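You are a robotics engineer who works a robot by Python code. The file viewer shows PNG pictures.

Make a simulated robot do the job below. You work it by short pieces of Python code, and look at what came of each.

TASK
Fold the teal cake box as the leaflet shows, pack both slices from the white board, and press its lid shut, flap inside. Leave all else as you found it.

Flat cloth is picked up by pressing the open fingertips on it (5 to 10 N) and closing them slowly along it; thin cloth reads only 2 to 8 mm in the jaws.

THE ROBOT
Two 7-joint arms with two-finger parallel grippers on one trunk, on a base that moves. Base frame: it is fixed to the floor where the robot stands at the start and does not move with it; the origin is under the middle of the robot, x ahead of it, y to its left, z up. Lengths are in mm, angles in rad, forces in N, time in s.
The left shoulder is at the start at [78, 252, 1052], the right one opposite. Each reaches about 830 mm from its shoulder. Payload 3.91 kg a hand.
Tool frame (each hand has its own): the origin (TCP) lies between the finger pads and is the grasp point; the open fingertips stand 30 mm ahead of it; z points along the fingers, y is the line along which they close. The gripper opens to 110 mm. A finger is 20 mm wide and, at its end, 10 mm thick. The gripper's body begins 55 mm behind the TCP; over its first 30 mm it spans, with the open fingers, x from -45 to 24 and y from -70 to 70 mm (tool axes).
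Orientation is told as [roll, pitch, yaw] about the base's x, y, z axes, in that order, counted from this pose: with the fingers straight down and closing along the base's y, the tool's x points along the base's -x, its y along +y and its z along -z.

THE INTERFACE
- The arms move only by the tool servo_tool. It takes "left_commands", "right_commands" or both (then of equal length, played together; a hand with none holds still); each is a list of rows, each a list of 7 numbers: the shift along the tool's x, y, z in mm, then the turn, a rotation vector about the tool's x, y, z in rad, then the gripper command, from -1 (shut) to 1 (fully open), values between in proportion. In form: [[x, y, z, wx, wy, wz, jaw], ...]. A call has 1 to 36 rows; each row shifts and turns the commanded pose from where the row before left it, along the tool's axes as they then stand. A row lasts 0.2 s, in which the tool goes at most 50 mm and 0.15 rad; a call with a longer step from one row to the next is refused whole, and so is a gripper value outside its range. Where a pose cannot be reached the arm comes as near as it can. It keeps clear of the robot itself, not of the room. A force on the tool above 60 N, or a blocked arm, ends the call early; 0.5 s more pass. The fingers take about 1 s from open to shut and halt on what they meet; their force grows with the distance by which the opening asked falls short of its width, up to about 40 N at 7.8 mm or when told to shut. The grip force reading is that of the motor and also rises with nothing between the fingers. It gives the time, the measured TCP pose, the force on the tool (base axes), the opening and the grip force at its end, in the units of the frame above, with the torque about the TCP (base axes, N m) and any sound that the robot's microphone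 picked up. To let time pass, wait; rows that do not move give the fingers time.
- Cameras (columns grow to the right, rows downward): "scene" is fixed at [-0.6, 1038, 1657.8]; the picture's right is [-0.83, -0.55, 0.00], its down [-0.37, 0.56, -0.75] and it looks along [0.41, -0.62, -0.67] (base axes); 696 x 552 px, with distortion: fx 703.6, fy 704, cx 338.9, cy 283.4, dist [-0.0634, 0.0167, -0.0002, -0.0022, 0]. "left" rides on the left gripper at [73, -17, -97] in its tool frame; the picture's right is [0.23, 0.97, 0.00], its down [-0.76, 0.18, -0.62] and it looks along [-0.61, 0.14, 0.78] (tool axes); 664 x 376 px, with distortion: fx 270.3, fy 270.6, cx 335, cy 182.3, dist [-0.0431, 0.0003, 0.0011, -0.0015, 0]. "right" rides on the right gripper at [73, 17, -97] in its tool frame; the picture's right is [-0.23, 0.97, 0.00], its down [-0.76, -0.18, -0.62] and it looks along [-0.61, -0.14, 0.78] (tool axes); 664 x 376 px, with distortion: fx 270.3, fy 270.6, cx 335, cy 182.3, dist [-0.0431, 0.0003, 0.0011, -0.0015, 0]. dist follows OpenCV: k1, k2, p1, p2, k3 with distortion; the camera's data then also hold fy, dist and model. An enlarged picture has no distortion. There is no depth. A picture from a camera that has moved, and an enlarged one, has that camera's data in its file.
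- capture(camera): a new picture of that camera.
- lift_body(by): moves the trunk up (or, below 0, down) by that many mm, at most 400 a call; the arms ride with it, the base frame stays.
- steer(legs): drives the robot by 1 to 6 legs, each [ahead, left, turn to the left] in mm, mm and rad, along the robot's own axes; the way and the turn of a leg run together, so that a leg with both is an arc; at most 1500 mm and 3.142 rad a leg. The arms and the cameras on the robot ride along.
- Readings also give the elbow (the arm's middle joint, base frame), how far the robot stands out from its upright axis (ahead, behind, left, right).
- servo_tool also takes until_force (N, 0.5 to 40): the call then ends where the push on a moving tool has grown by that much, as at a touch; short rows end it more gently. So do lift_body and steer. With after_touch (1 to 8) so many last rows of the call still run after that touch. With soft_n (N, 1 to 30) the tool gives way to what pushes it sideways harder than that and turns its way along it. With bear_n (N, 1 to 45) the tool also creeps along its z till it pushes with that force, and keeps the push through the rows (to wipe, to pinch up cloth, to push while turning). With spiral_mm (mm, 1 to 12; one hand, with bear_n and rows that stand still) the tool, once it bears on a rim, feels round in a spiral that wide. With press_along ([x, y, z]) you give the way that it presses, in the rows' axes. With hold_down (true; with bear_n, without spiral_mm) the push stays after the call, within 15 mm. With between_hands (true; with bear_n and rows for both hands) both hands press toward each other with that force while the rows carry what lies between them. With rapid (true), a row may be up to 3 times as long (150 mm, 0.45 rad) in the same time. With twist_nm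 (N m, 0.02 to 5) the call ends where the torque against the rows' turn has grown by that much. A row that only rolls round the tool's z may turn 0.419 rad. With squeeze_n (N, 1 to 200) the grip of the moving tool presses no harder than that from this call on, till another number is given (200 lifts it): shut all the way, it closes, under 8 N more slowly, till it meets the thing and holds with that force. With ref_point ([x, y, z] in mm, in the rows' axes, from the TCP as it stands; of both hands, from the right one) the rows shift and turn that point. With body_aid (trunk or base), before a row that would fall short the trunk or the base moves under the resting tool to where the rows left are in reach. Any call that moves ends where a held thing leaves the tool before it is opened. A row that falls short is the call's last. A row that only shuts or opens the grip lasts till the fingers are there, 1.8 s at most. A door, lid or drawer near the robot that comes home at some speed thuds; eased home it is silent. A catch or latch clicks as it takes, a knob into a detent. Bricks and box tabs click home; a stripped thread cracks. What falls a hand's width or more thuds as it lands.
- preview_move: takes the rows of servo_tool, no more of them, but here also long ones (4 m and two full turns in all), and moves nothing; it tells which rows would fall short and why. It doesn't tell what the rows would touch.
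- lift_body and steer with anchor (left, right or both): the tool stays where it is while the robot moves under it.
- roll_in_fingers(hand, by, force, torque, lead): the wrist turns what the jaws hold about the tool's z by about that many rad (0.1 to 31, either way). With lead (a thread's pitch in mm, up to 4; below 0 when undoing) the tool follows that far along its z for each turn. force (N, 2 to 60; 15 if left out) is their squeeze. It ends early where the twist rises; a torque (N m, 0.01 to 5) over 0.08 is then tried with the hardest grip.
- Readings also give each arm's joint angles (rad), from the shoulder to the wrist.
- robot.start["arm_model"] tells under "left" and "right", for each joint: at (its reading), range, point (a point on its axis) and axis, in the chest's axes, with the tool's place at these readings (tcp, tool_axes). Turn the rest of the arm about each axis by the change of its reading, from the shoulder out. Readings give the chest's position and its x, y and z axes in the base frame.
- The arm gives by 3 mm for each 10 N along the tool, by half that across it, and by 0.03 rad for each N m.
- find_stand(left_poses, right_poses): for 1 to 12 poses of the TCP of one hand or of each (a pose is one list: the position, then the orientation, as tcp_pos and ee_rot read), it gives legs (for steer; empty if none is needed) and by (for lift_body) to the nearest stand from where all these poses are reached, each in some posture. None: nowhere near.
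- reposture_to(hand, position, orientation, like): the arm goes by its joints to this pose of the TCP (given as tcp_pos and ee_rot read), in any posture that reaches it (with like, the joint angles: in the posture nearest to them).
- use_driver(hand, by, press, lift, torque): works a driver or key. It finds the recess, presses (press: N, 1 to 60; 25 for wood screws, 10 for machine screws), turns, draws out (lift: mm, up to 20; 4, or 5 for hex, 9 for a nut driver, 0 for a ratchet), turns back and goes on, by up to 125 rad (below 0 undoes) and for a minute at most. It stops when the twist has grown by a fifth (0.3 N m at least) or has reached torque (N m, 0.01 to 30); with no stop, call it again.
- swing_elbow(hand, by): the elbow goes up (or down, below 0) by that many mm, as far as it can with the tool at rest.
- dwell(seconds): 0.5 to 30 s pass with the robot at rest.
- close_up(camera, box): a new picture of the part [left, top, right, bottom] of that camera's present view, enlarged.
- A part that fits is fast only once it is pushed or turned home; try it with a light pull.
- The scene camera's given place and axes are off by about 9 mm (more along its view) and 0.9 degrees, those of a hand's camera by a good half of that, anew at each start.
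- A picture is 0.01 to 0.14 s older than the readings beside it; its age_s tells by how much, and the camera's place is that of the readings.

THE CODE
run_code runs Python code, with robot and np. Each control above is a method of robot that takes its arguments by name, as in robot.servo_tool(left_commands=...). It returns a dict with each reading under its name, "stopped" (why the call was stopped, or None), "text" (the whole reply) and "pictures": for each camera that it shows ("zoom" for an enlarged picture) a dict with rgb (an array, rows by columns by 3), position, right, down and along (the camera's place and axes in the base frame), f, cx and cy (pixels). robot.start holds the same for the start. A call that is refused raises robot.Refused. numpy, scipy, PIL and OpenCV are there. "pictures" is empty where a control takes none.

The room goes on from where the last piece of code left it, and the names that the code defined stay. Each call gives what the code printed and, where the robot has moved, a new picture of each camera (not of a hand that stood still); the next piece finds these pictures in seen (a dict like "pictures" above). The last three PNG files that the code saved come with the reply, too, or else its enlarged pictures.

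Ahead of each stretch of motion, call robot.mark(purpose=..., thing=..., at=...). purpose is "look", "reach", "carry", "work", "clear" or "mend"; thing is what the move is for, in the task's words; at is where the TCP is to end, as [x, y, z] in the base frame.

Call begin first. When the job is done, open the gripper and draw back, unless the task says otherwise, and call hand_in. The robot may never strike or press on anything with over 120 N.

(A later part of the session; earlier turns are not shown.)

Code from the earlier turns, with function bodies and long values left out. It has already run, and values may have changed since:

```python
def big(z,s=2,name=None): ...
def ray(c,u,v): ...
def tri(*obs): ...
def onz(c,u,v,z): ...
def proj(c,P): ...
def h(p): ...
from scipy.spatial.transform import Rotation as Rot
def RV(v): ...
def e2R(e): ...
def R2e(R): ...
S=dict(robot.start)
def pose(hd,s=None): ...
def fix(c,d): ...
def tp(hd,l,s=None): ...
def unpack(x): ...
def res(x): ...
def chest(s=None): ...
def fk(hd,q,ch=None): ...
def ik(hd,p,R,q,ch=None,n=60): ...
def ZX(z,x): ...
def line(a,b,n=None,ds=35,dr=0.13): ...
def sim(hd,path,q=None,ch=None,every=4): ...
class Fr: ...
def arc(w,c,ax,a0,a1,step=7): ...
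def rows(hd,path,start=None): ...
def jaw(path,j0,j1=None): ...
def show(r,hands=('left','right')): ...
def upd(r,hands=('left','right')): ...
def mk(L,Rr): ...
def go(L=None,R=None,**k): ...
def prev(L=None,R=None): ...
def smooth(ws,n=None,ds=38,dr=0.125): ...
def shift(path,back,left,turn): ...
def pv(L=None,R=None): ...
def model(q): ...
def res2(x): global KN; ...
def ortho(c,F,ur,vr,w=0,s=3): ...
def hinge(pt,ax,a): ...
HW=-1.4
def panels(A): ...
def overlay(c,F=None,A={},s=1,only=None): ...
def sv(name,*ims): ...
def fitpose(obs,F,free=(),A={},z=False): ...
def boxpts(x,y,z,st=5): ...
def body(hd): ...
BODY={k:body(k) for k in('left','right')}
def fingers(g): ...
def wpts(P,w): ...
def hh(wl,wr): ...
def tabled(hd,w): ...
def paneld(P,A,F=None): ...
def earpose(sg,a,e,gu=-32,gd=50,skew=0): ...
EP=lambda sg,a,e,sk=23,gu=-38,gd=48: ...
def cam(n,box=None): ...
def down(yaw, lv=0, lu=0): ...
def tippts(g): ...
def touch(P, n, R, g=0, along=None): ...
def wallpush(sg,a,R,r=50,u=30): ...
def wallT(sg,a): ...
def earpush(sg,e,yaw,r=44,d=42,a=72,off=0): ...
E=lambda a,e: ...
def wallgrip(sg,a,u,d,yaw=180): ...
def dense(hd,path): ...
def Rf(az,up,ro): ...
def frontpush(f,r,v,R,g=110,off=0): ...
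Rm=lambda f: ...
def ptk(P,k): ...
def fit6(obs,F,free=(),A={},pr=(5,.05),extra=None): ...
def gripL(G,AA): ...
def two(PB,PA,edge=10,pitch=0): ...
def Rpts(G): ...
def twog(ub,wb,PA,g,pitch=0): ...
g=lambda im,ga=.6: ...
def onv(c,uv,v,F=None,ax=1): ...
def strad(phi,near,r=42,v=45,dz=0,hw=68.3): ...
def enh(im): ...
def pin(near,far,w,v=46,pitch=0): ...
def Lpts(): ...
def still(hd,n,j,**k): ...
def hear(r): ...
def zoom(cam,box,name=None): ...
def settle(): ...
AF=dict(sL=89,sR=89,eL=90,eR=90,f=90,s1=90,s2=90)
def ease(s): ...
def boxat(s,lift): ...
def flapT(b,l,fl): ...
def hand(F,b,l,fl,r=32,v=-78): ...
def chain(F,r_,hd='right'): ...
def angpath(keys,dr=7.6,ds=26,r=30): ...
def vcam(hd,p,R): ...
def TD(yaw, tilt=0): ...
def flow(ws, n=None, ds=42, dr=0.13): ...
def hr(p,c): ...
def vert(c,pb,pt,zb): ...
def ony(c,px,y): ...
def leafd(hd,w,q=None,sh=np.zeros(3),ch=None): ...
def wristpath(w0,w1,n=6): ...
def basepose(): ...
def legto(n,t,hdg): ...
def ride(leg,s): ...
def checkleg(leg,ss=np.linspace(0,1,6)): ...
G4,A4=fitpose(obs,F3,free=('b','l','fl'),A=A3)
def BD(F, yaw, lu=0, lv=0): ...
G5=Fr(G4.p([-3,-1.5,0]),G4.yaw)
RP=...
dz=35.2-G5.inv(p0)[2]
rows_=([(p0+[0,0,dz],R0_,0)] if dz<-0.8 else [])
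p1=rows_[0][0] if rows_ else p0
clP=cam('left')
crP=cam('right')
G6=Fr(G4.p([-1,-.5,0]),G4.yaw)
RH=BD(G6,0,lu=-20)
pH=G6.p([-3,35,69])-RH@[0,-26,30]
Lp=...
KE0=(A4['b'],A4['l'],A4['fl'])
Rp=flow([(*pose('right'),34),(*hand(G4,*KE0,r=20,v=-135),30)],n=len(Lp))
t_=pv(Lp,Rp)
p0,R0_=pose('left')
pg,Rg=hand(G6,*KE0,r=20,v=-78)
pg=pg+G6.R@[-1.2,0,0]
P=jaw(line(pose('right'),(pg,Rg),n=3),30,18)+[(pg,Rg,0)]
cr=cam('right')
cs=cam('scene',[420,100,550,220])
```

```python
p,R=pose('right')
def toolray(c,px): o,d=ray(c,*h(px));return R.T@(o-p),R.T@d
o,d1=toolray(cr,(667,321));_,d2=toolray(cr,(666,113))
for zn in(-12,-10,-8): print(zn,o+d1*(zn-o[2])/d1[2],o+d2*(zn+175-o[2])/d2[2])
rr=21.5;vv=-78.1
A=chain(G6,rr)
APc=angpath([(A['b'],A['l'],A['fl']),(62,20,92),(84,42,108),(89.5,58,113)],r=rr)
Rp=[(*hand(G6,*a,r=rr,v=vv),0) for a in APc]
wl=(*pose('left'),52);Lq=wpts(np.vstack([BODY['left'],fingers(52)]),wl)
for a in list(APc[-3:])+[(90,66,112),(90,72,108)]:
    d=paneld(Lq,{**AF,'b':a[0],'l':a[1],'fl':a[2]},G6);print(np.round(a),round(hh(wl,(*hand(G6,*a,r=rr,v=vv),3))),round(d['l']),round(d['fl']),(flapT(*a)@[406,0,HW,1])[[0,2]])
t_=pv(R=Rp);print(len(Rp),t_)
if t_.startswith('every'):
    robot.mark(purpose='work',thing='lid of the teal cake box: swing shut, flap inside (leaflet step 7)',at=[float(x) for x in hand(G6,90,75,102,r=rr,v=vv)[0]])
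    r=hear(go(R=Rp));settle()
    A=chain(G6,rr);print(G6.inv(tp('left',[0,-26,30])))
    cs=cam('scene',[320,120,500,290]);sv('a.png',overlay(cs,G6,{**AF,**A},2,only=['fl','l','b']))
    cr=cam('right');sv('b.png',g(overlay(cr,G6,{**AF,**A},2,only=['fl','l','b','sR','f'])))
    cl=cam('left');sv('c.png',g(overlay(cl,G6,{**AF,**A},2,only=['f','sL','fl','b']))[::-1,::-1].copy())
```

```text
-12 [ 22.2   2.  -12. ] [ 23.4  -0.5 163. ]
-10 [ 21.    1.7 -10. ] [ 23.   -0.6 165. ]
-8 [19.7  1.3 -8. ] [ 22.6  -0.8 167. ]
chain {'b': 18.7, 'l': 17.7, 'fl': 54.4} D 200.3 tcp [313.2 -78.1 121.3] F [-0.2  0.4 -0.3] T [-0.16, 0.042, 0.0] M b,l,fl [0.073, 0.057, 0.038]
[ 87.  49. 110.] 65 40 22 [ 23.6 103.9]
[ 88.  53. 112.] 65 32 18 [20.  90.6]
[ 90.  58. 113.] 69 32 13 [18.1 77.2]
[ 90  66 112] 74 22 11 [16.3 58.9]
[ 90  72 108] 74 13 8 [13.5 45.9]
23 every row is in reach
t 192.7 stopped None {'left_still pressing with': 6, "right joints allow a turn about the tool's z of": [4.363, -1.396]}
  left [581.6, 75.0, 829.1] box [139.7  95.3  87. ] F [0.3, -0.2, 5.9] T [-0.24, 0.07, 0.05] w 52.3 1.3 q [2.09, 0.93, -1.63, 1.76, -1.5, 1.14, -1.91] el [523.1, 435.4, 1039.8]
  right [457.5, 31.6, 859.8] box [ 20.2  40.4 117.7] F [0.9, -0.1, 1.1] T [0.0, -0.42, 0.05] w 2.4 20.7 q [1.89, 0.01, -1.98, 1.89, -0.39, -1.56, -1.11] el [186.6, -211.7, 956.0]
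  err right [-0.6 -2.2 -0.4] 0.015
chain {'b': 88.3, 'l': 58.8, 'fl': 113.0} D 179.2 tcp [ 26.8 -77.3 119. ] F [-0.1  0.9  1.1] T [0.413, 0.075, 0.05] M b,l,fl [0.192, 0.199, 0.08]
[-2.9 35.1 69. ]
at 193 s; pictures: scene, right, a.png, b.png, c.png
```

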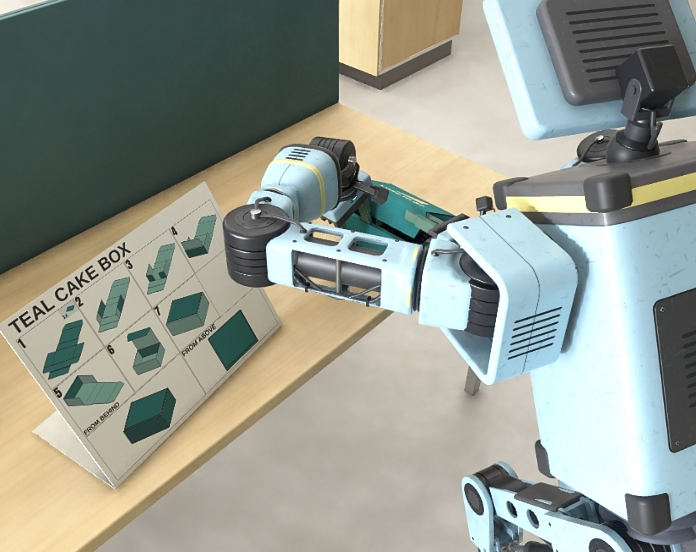

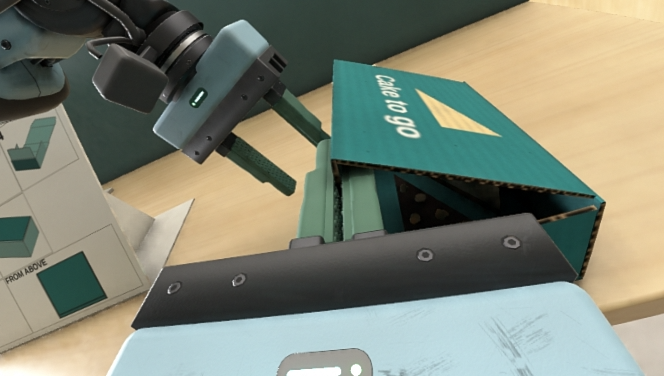

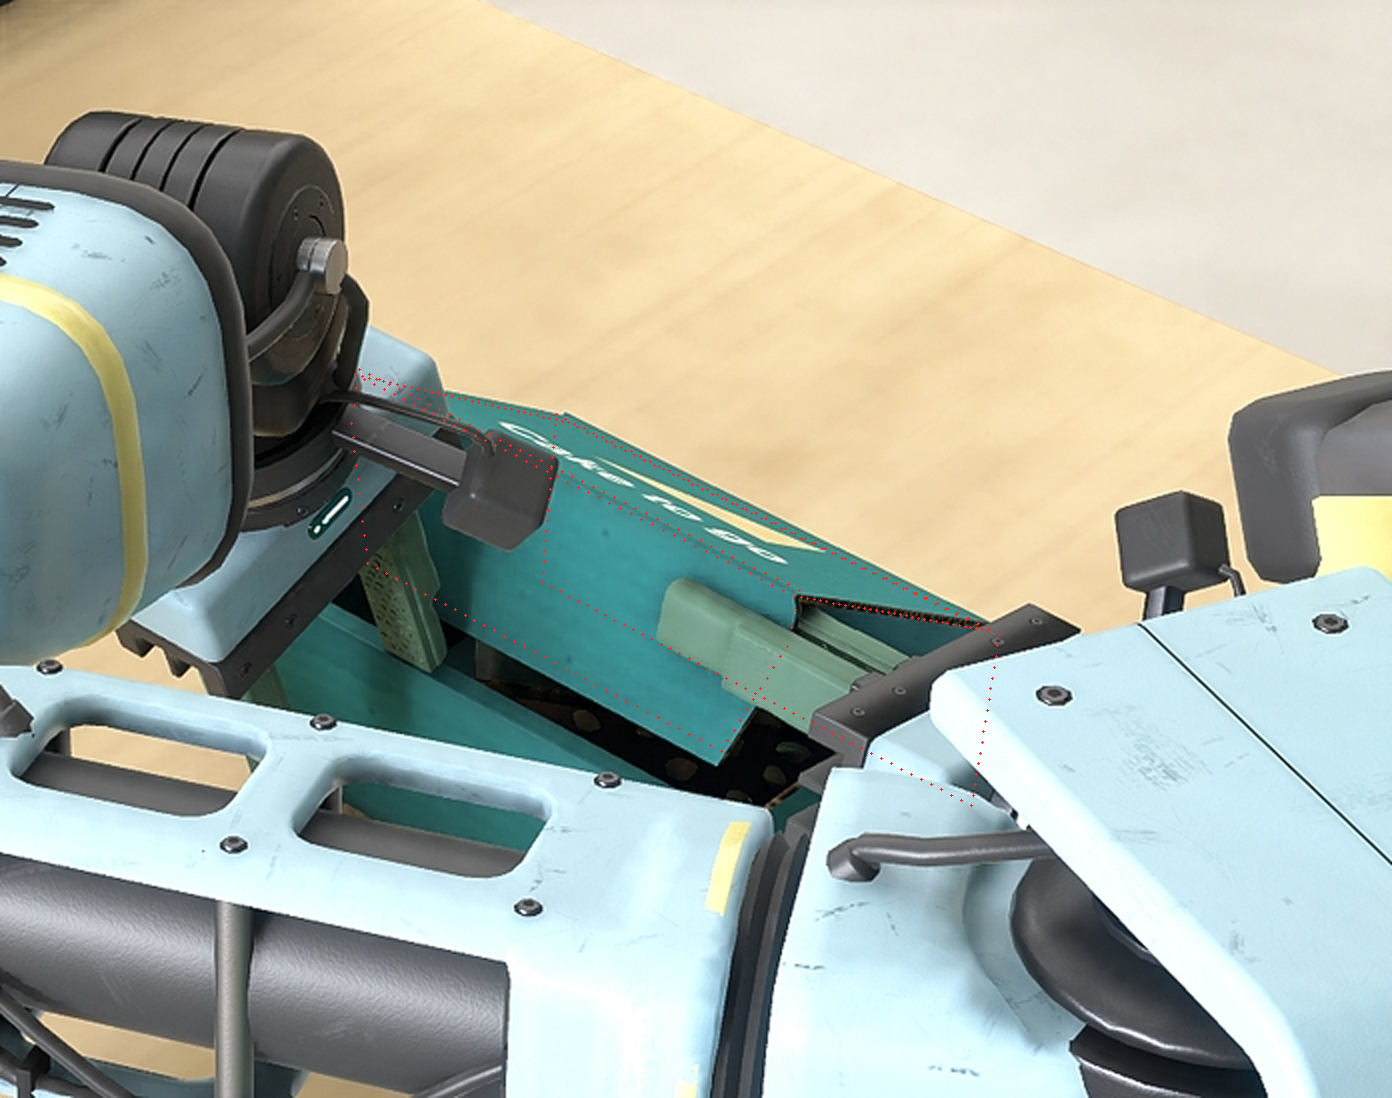

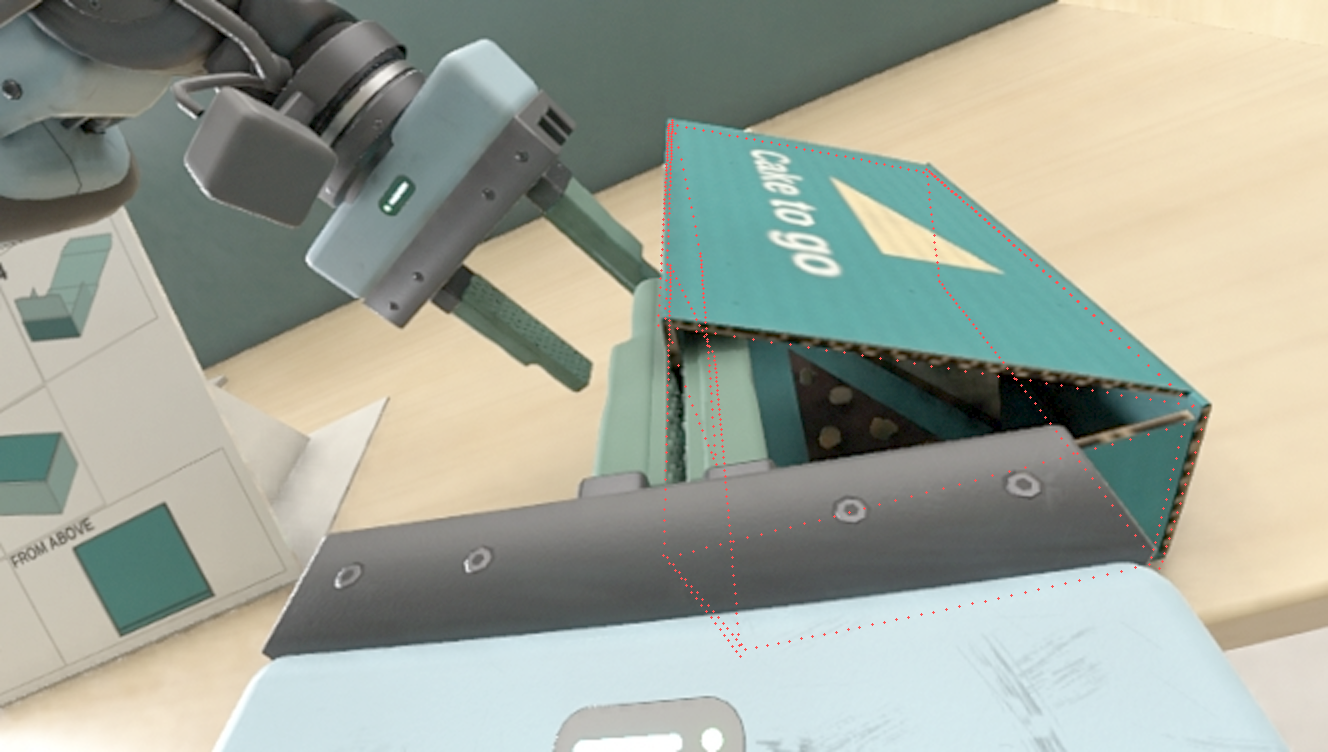

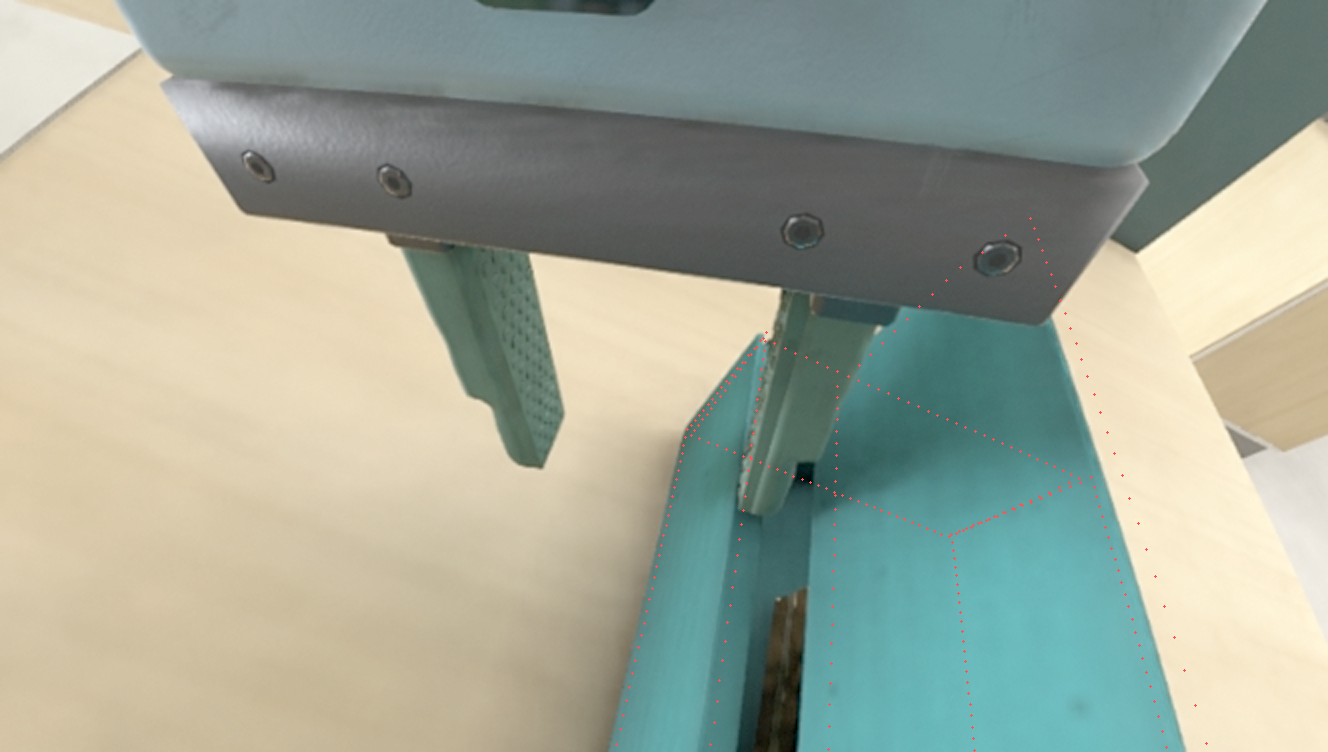

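```python
p,R=pose('right');pm,Rm=hand(G6,A['b'],A['l'],A['fl'],r=rr,v=vv)
dR=Rot.from_matrix(G6.R.T@R@Rm.T@G6.R).as_rotvec();print('out of plane',dR.round(4).tolist())
cor=RV(G6.R@np.array([dR[0]+0.006,0,dR[2]]))
def handc(*a): p_,R_=hand(G6,*a,r=rr,v=-77.6);return p_,cor@R_,0
Rp=[handc(*a) for a in[(89,62.5,112.5),(89,67,111),(89,71,108.5),(89,74.3,105.5)]]
r=hear(go(R=Rp));settle()
A=chain(G6,rr);print(G6.inv(tp('left',[0,-26,30])))
cs=cam('scene',[340,170,480,280]);sv('a.png',g(big(cs,2)))
cr=cam('right',[470,130,664,300]);sv('b.png',g(overlay(cr,G6,{**AF,**A},2,only=['l','b','sR'])))
cl=cam('left');sv('c.png',g(big(cl,2))[::-1,::-1].copy())
```

```text
out of plane [0.0126, 0.0, -0.0024]
t 193.8 stopped None {'left_still pressing with': 6, "right joints allow a turn about the tool's z of": [4.887, -1.047]}
  left [581.6, 75.0, 829.1] box [139.7  95.3  87. ] F [0.8, -0.5, 5.4] T [-0.25, 0.04, 0.05] w 52.3 1.1 q [2.09, 0.93, -1.63, 1.76, -1.5, 1.14, -1.91] el [523.1, 435.4, 1039.8]
  right [459.6, 45.1, 825.4] box [21.  54.  83.3] F [0.4, 0.2, 1.1] T [0.01, -0.2, 0.0] w 2.2 21.2 q [1.86, -0.06, -2.06, 1.79, -0.42, -1.57, -1.18] el [197.3, -195.6, 946.0]
  err right [-1.  -0.  -1.2] 0.008
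chain {'b': 87.9, 'l': 75.4, 'fl': 105.5} D 165.0 tcp [ 14.7 -78.1  84.3] F [-0.3  0.4  1.1] T [0.195, 0.045, 0.0] M b,l,fl [0.161, 0.182, 0.052]
[-2.9 35.1 69.1]
at 194 s; pictures: scene, right, a.png, b.png, c.png
```

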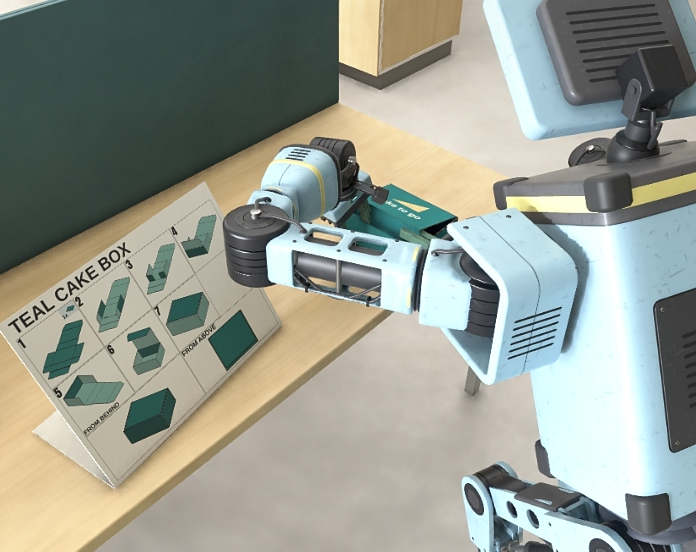

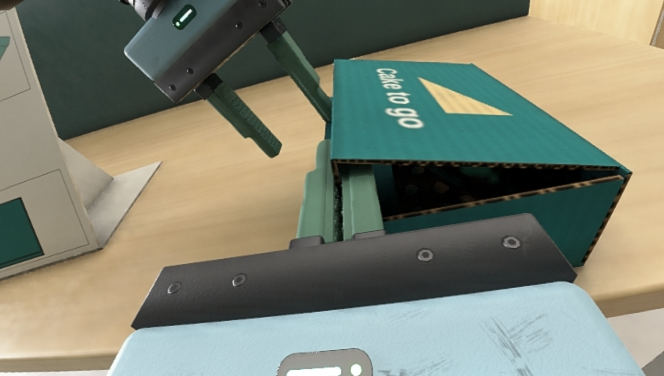

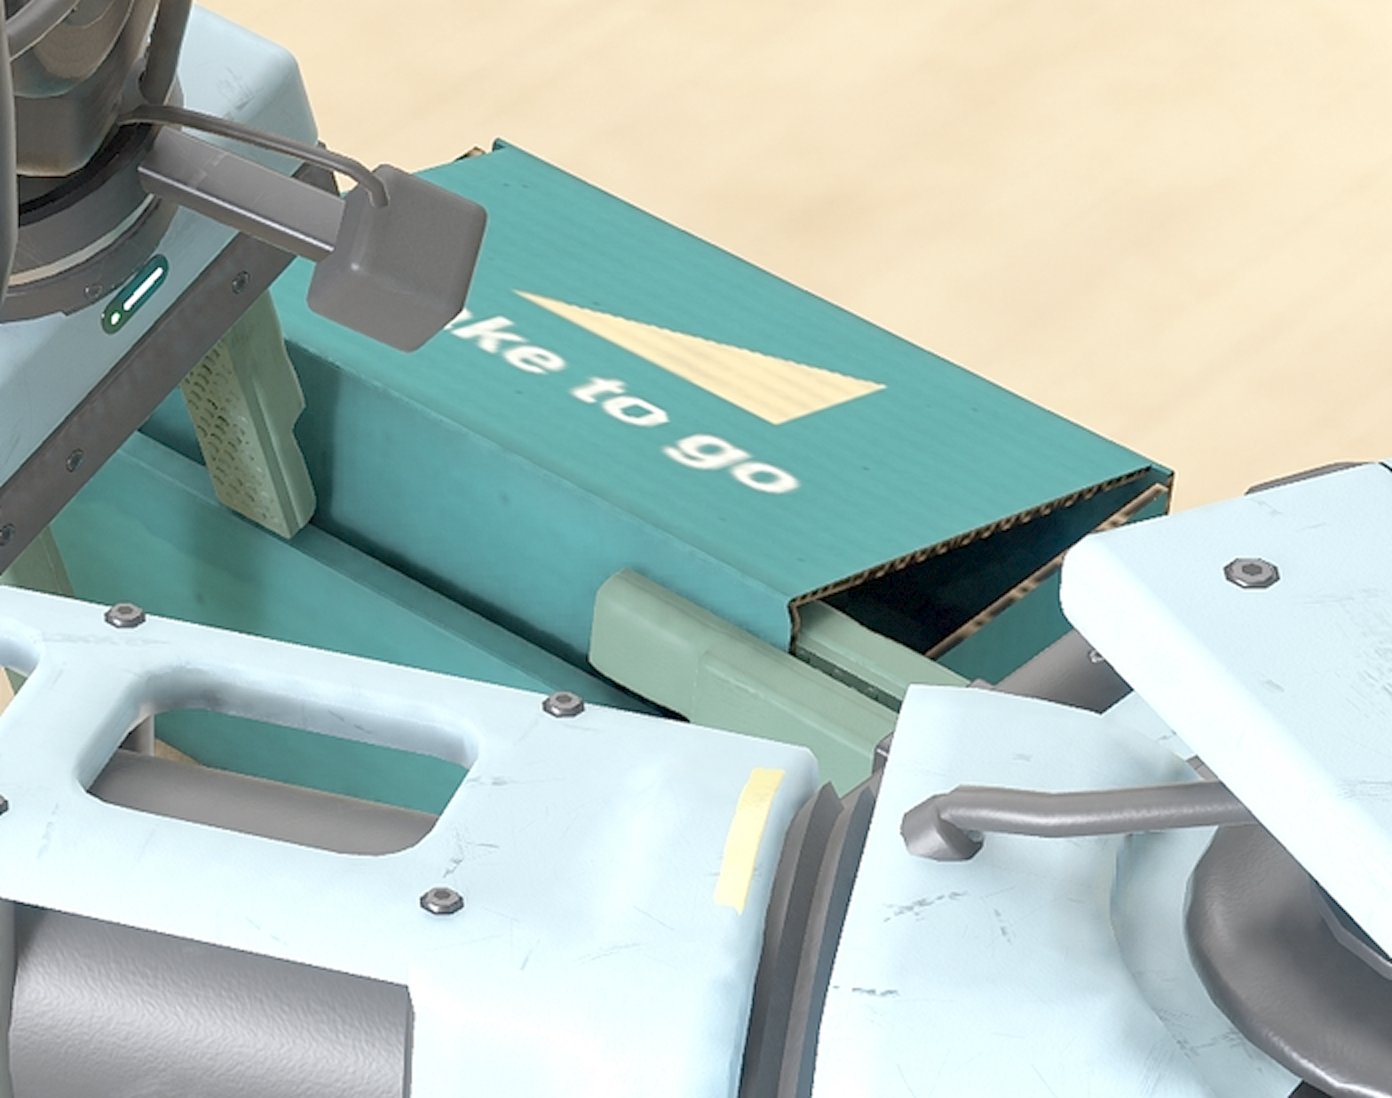

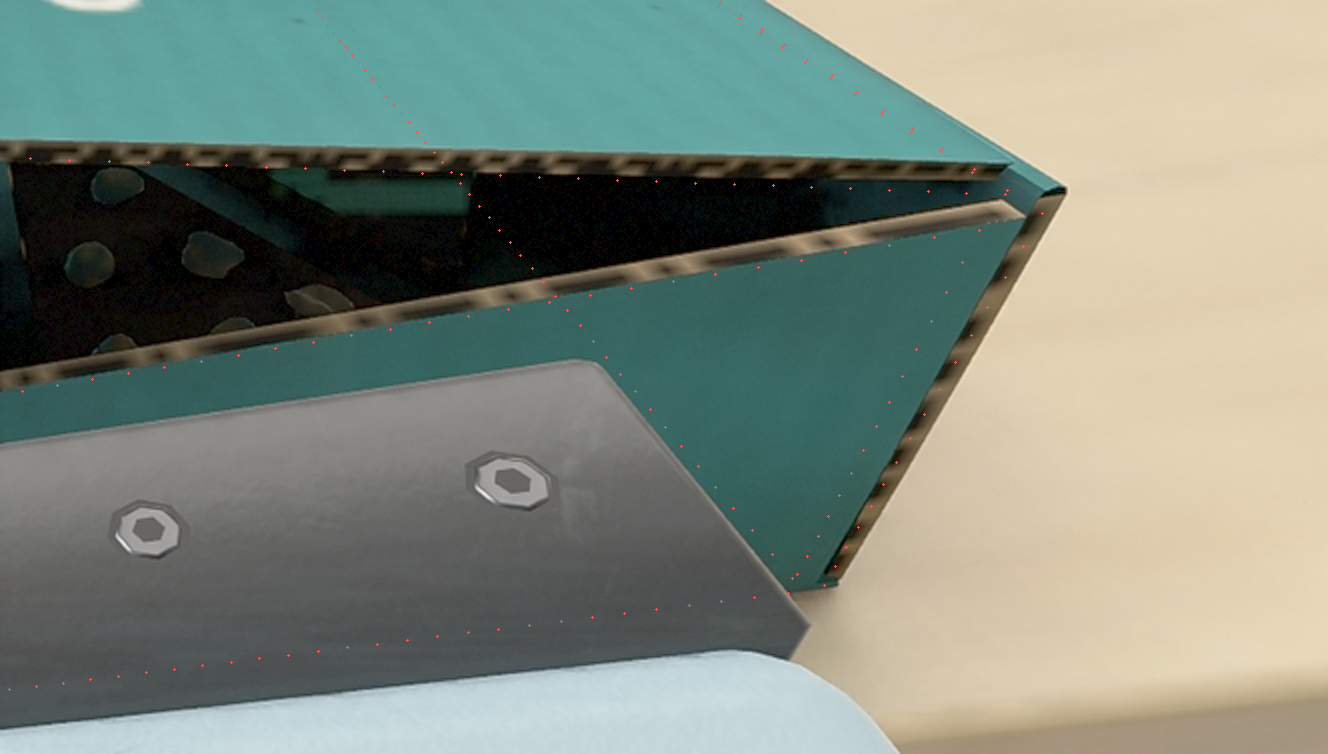

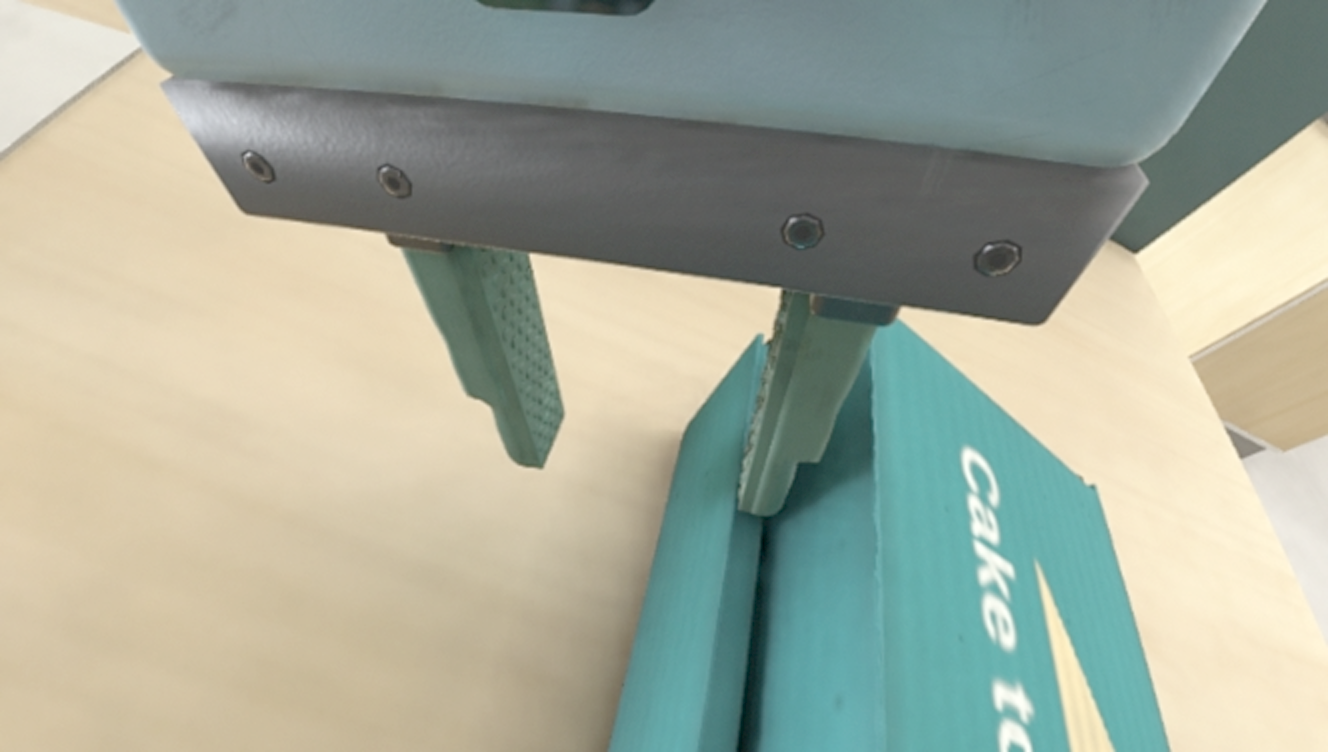

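```python
crf=cam('right')
for nm,ob in[('rear near',[(cs,*h((1173,471))),(cr,*h((1066,190)))]),('rear far',[(cs,*h((497,139))),(crf,472,64),(cl,*hr((1096,485),cl))]),('front near',[(cs,*h((790,597))),(crf,331.5,158.5)])]:
    p,e=tri(*ob);print(nm,G6.inv(p),np.round(e,1))
GP=104.
def cup(lam,tip):  # rear fingertip's inner edge at tip (u,w)
    R=BD(G6,0,lu=lam);return G6.p([tip[0],5,tip[1]])-R@[0,-GP/2,30],R,GP
p0,R0_=pose('left')
Lp=flow([(p0,R0_,52),(p0+G6.R@[-6,0,45],R0_,52),(G6.p([20,20,165]),BD(G6,0,lu=-2),85),cup(21.5,(152,82)),cup(21.5,(147.5,63))],ds=36,dr=.12)
Ac={**AF,**A};wr=(*pose('right'),3)
print([round(min(paneld(wpts(np.vstack([BODY['left'],fingers(w[2])]),w),Ac,G6).values())) for w in Lp],[round(hh(w,wr)) for w in Lp])
print(G6.inv(wpts(np.array([[0,GP/2,30]]),Lp[-1])));sim('left',Lp+[cup(5,(143,58))],every=5);print(pv(Lp+[cup(14,(143,58)),cup(6,(143,58))]))
```

```text
rear near [139.8 -94.6  72. ] [0.6 0.6]
rear far [142.3  89.2  69. ] [0.3 1.  0.7]
front near [ 15.7 -86.9 104.4] [0.7 0.7]
[14, 23, 34, 45, 32, 29, 26, 6] [75, 78, 77, 74, 66, 61, 58, 47]
[[ 50.7   5.  101.1]]
0 [582.  81. 865.] q 2.15 0.95 -1.60 1.78 -1.46 1.21 -1.91 el [ 522.  447. 1052.] wr [ 593.  146. 1044.] 
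5 [533. -43. 894.] q 2.29 0.27 -1.73 1.27 -1.43 1.70 -1.74 el [ 501.  227. 1096.] wr [ 526.  -80. 1080.] 
8 [528. -49. 835.] q 2.20 0.32 -1.74 1.34 -1.50 1.52 -1.70 el [ 509.  241. 1064.] wr [ 525.  -65. 1024.] 
every row is in reach
at 194 s; pictures: scene
```

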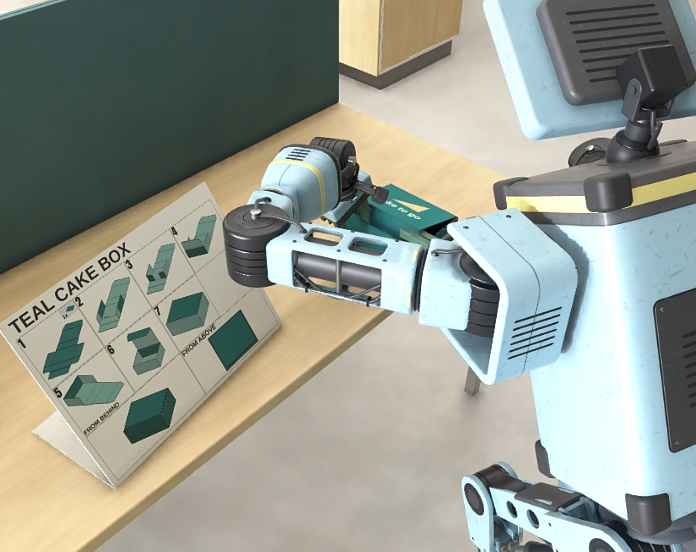

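```python
robot.mark(purpose='reach',thing='lid of the teal cake box, to press it shut',at=[float(x) for x in cup(21.5,(142,58))[0]])
r=hear(go(L=Lp));settle()
def tips(F=None):
    F=F or G6;w=S['left_gripper_width']/2;print('rear tip',F.inv(tp('left',[0,-w,30])),'front tip',F.inv(tp('left',[0,w,30])),'FL',F.R.T@np.array(S['left_force']),'TL',(F.R.T@np.array(S['left_wrist_torque'])).round(2).tolist())
tips();A=chain(G6,rr)
cr=cam('right');sv('b.png',g(overlay(cr,G6,{**AF,**A},2,only=['l','b','sR'])))
cl=cam('left');sv('c.png',g(overlay(cl,G6,{**AF,**A},2,only=['l','f']))[::-1,::-1].copy())
```

```text
t 195.9 stopped None {"left joints allow a turn about the tool's z of": [1.047, -4.887]}
  left [525.8, -65.0, 847.4] box [ 97.3 -49.3 105.3] F [-0.2, 0.6, -0.7] T [0.0, 0.04, 0.01] w 104.4 0.1 q [2.2, 0.07, -1.8, 1.01, -1.48, 1.79, -1.8] el [468.6, 168.4, 1067.8]
  right [459.6, 44.9, 825.4] box [21.  53.8 83.3] F [-0.7, 0.1, 0.2] T [-0.01, -0.18, 0.02] w 2.2 21.1 q [1.86, -0.06, -2.06, 1.79, -0.42, -1.57, -1.18] el [194.8, -193.6, 944.6]
  err left [ 1.1 -0.2 -4.7] 0.014
rear tip [147.    5.8  57.8] front tip [50.3  5.8 97.2] FL [-0.6 -0.3 -0.7] TL [-0.04, -0.01, 0.01]
chain {'b': 87.8, 'l': 75.6, 'fl': 105.3} D 164.8 tcp [ 14.8 -78.1  84.2] F [ 0.  -0.7  0.2] T [0.179, 0.022, 0.02] M b,l,fl [0.05, 0.048, 0.022]
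at 196 s; pictures: scene, left, b.png, c.png
```

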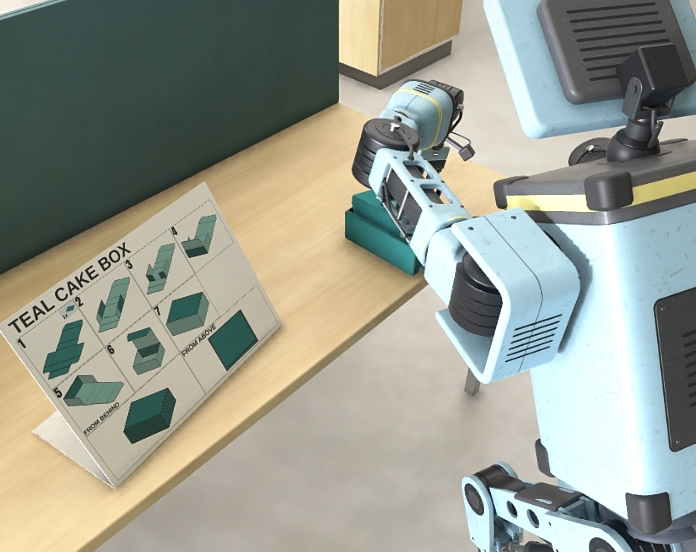

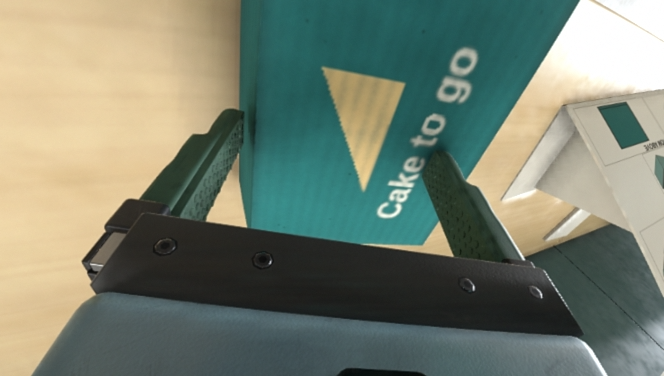

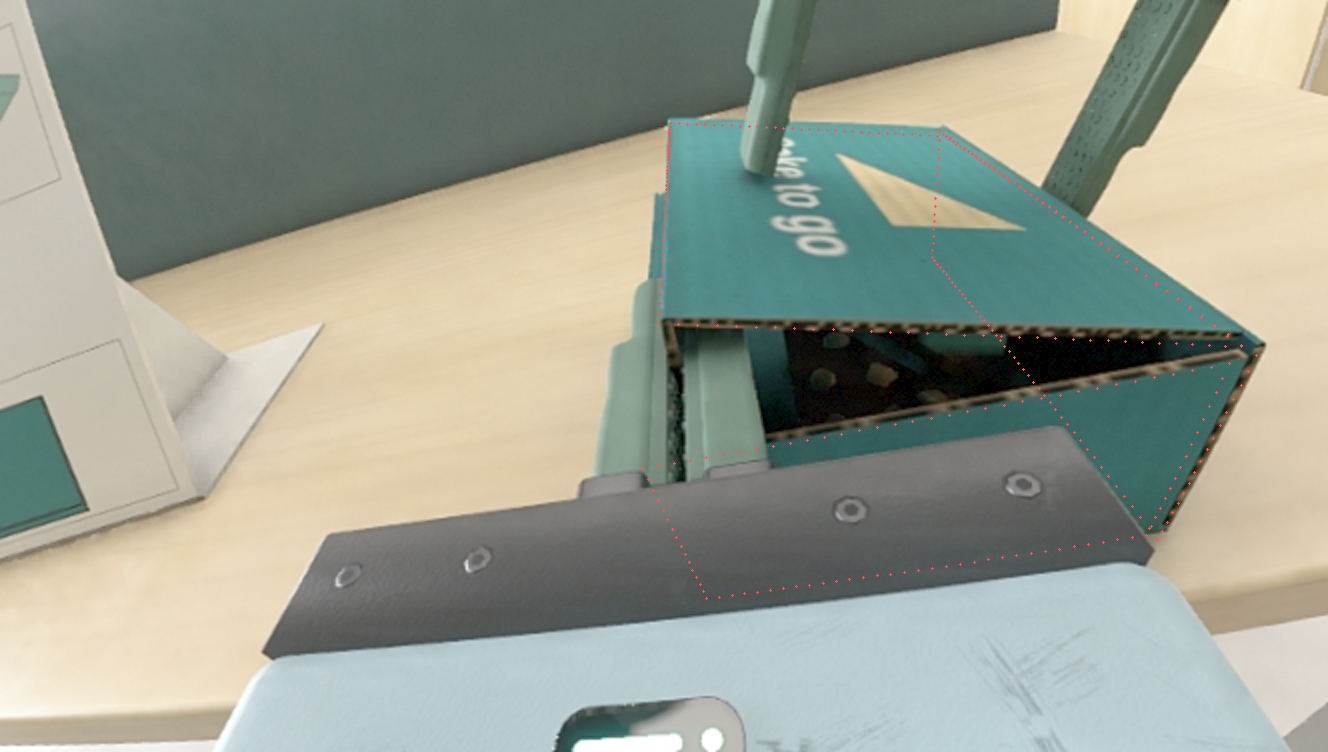

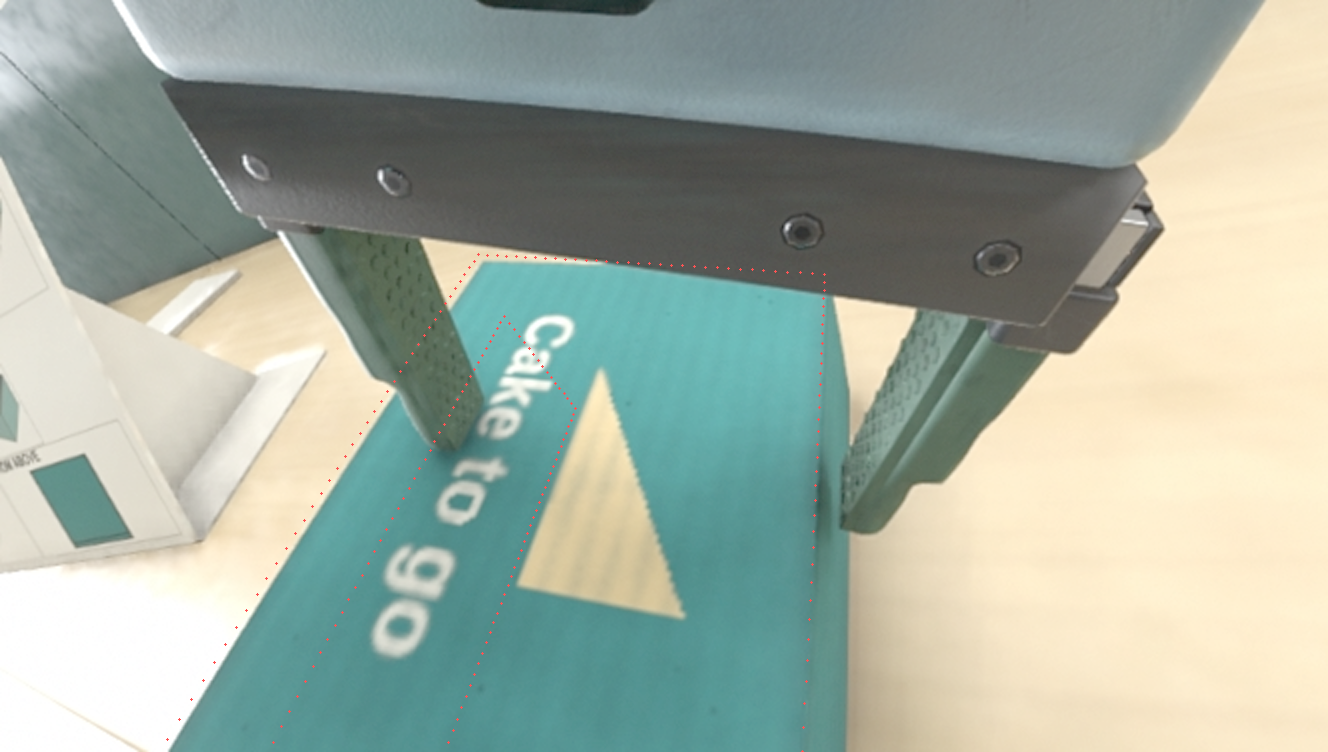

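```python
p0,R0_=pose('left');pr_,Rr_=pose('right')
pl1=p0+G6.R@[-4,0,0]
Lp=[(pl1,R0_,GP)]*2
Rp=[(pr_,Rr_,0),(pr_,Rr_,14)]+[(pr_+G6.R@d,Rr_,14) for d in([-2,-6,-1.5],[-2,-28,-1.5],[-2,-56,-1.5],[0,-76,4])]
robot.mark(purpose='clear',thing='lid flap (left hand holds the lid)',at=[float(x) for x in Rp[-1][0]])
r=hear(go(L=Lp,R=Rp));settle();tips()
cr=cam('right');sv('b.png',g(overlay(cr,G6,{**AF,**A},2,only=['l','b','sR','fl'])))
cs=cam('scene',[330,170,470,280]);sv('a.png',g(overlay(cs,G6,{**AF,**A},2,only=['f','fl'])))
```

```text
t 197.8 stopped None {"left joints allow a turn about the tool's z of": [1.222, -4.887], "right joints allow a turn about the tool's z of": [5.236, -1.222]}
  left [526.1, -60.9, 847.5] box [ 97.2 -45.2 105.4] F [-0.9, -1.8, 0.7] T [-0.01, 0.03, 0.03] w 104.5 0.8 q [2.21, 0.09, -1.8, 1.03, -1.48, 1.79, -1.79] el [472.3, 172.3, 1066.9]
  right [385.6, 58.8, 830.3] box [-53.9  60.7  88.2] F [1.4, 0.6, -0.4] T [-0.01, -0.03, 0.01] w 14.1 0.1 q [1.81, -0.02, -2.09, 2.03, -0.49, -1.78, -1.28] el [185.0, -203.8, 928.2]
  err left [-0.2 -0.   0.1] 0.002
  err right [ 0.5  1.4 -0. ] 0.011
rear tip [143.3   5.7  56.9] front tip [46.6  5.4 96.4] FL [ 1.9 -0.6  0.7] TL [-0.03, -0.02, 0.03]
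at 198 s; pictures: scene, right, left, b.png, a.png
```

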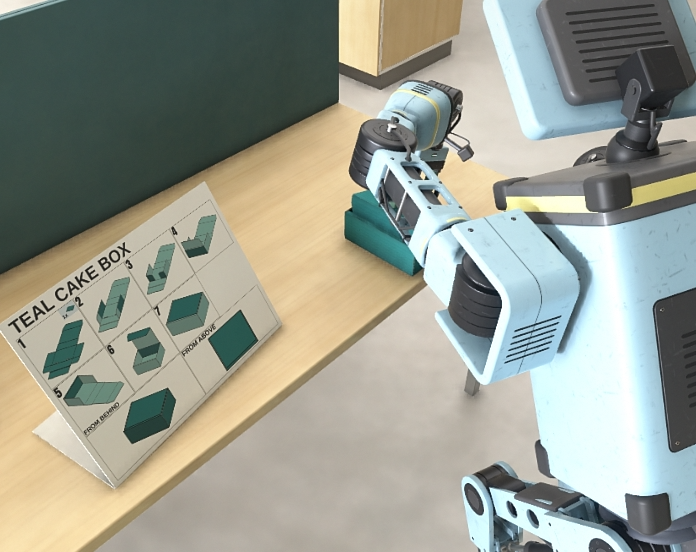

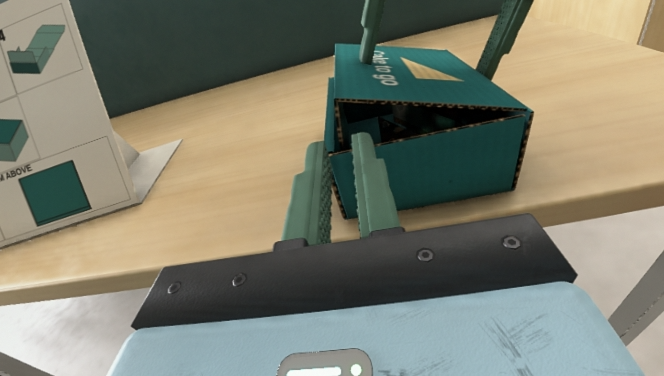

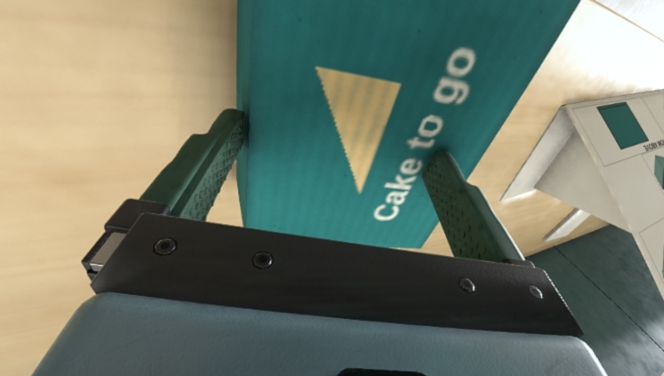

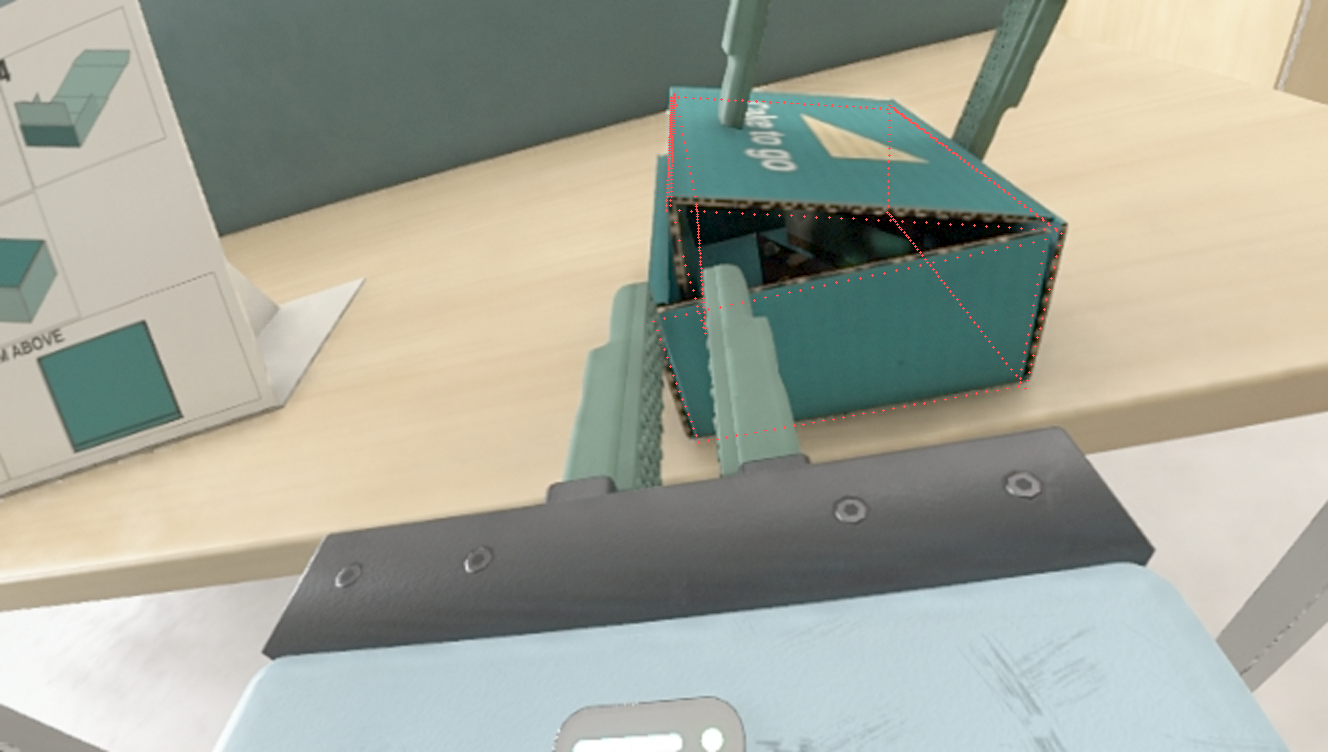

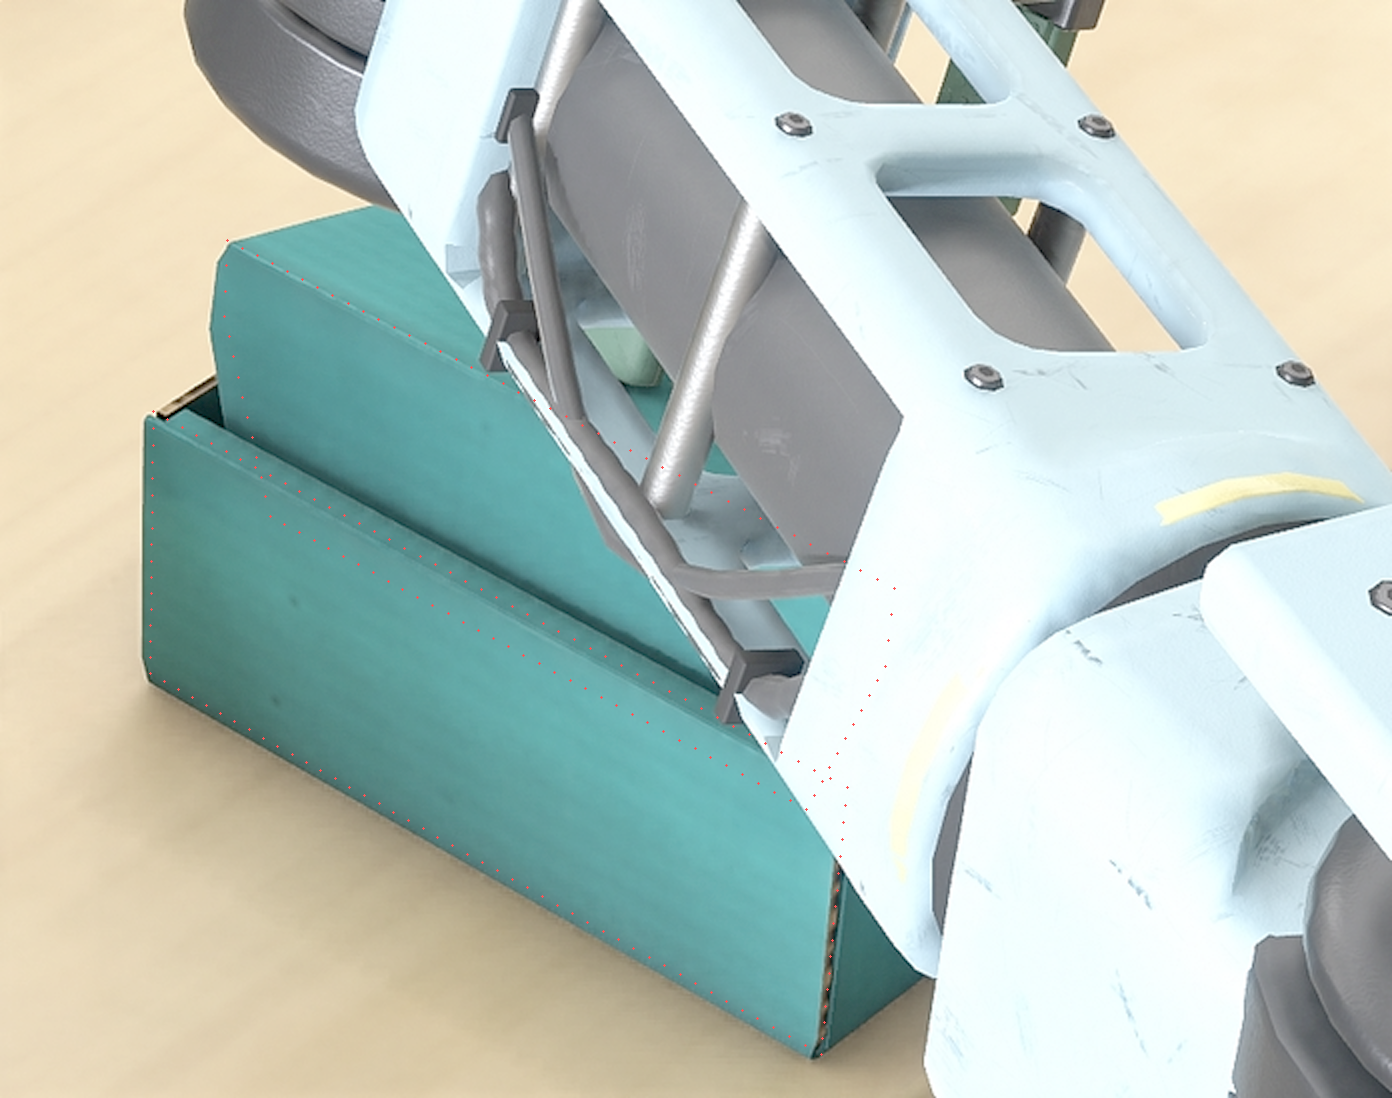

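```python
Lp=[cup(l_,(143.3-1.0*min(1,i/3),57)) for i,l_ in enumerate([20,17.5,15,12.8,10.8,9,7.2],1)]
robot.mark(purpose='work',thing='lid of the teal cake box: press shut',at=[float(x) for x in Lp[-1][0]])
r=hear(go(L=Lp,until_force=15));settle();tips()
AC={**AF,'b':90,'l':90,'fl':90}
cr=cam('right',[300,40,600,210]);sv('b.png',g(big(cr,2)))
cs=cam('scene',[330,170,470,280]);sv('a.png',g(big(cs,2)))
```

```text
t 199.5 stopped None {"left joints allow a turn about the tool's z of": [1.222, -4.712]}
  left [527.2, -48.4, 836.8] box [ 97.1 -32.7  94.7] F [-0.1, -0.7, 3.2] T [0.18, -0.05, -0.05] w 104.0 0.1 q [2.2, 0.3, -1.75, 1.32, -1.49, 1.56, -1.71] el [508.0, 231.4, 1064.0]
  right [385.5, 59.0, 830.0] box [-54.   60.9  87.9] F [-0.4, 0.0, 0.2] T [-0.01, 0.0, -0.02] w 14.1 0.0 q [1.81, -0.02, -2.09, 2.03, -0.49, -1.78, -1.27] el [184.8, -199.7, 929.7]
  err left [-0.3  1.   1.4] 0.009
rear tip [140.8   3.6  58.1] front tip [37.6  4.5 71. ] FL [0.7 0.  3.2] TL [0.02, 0.19, -0.05]
at 200 s; pictures: scene, right, left, b.png, a.png
```

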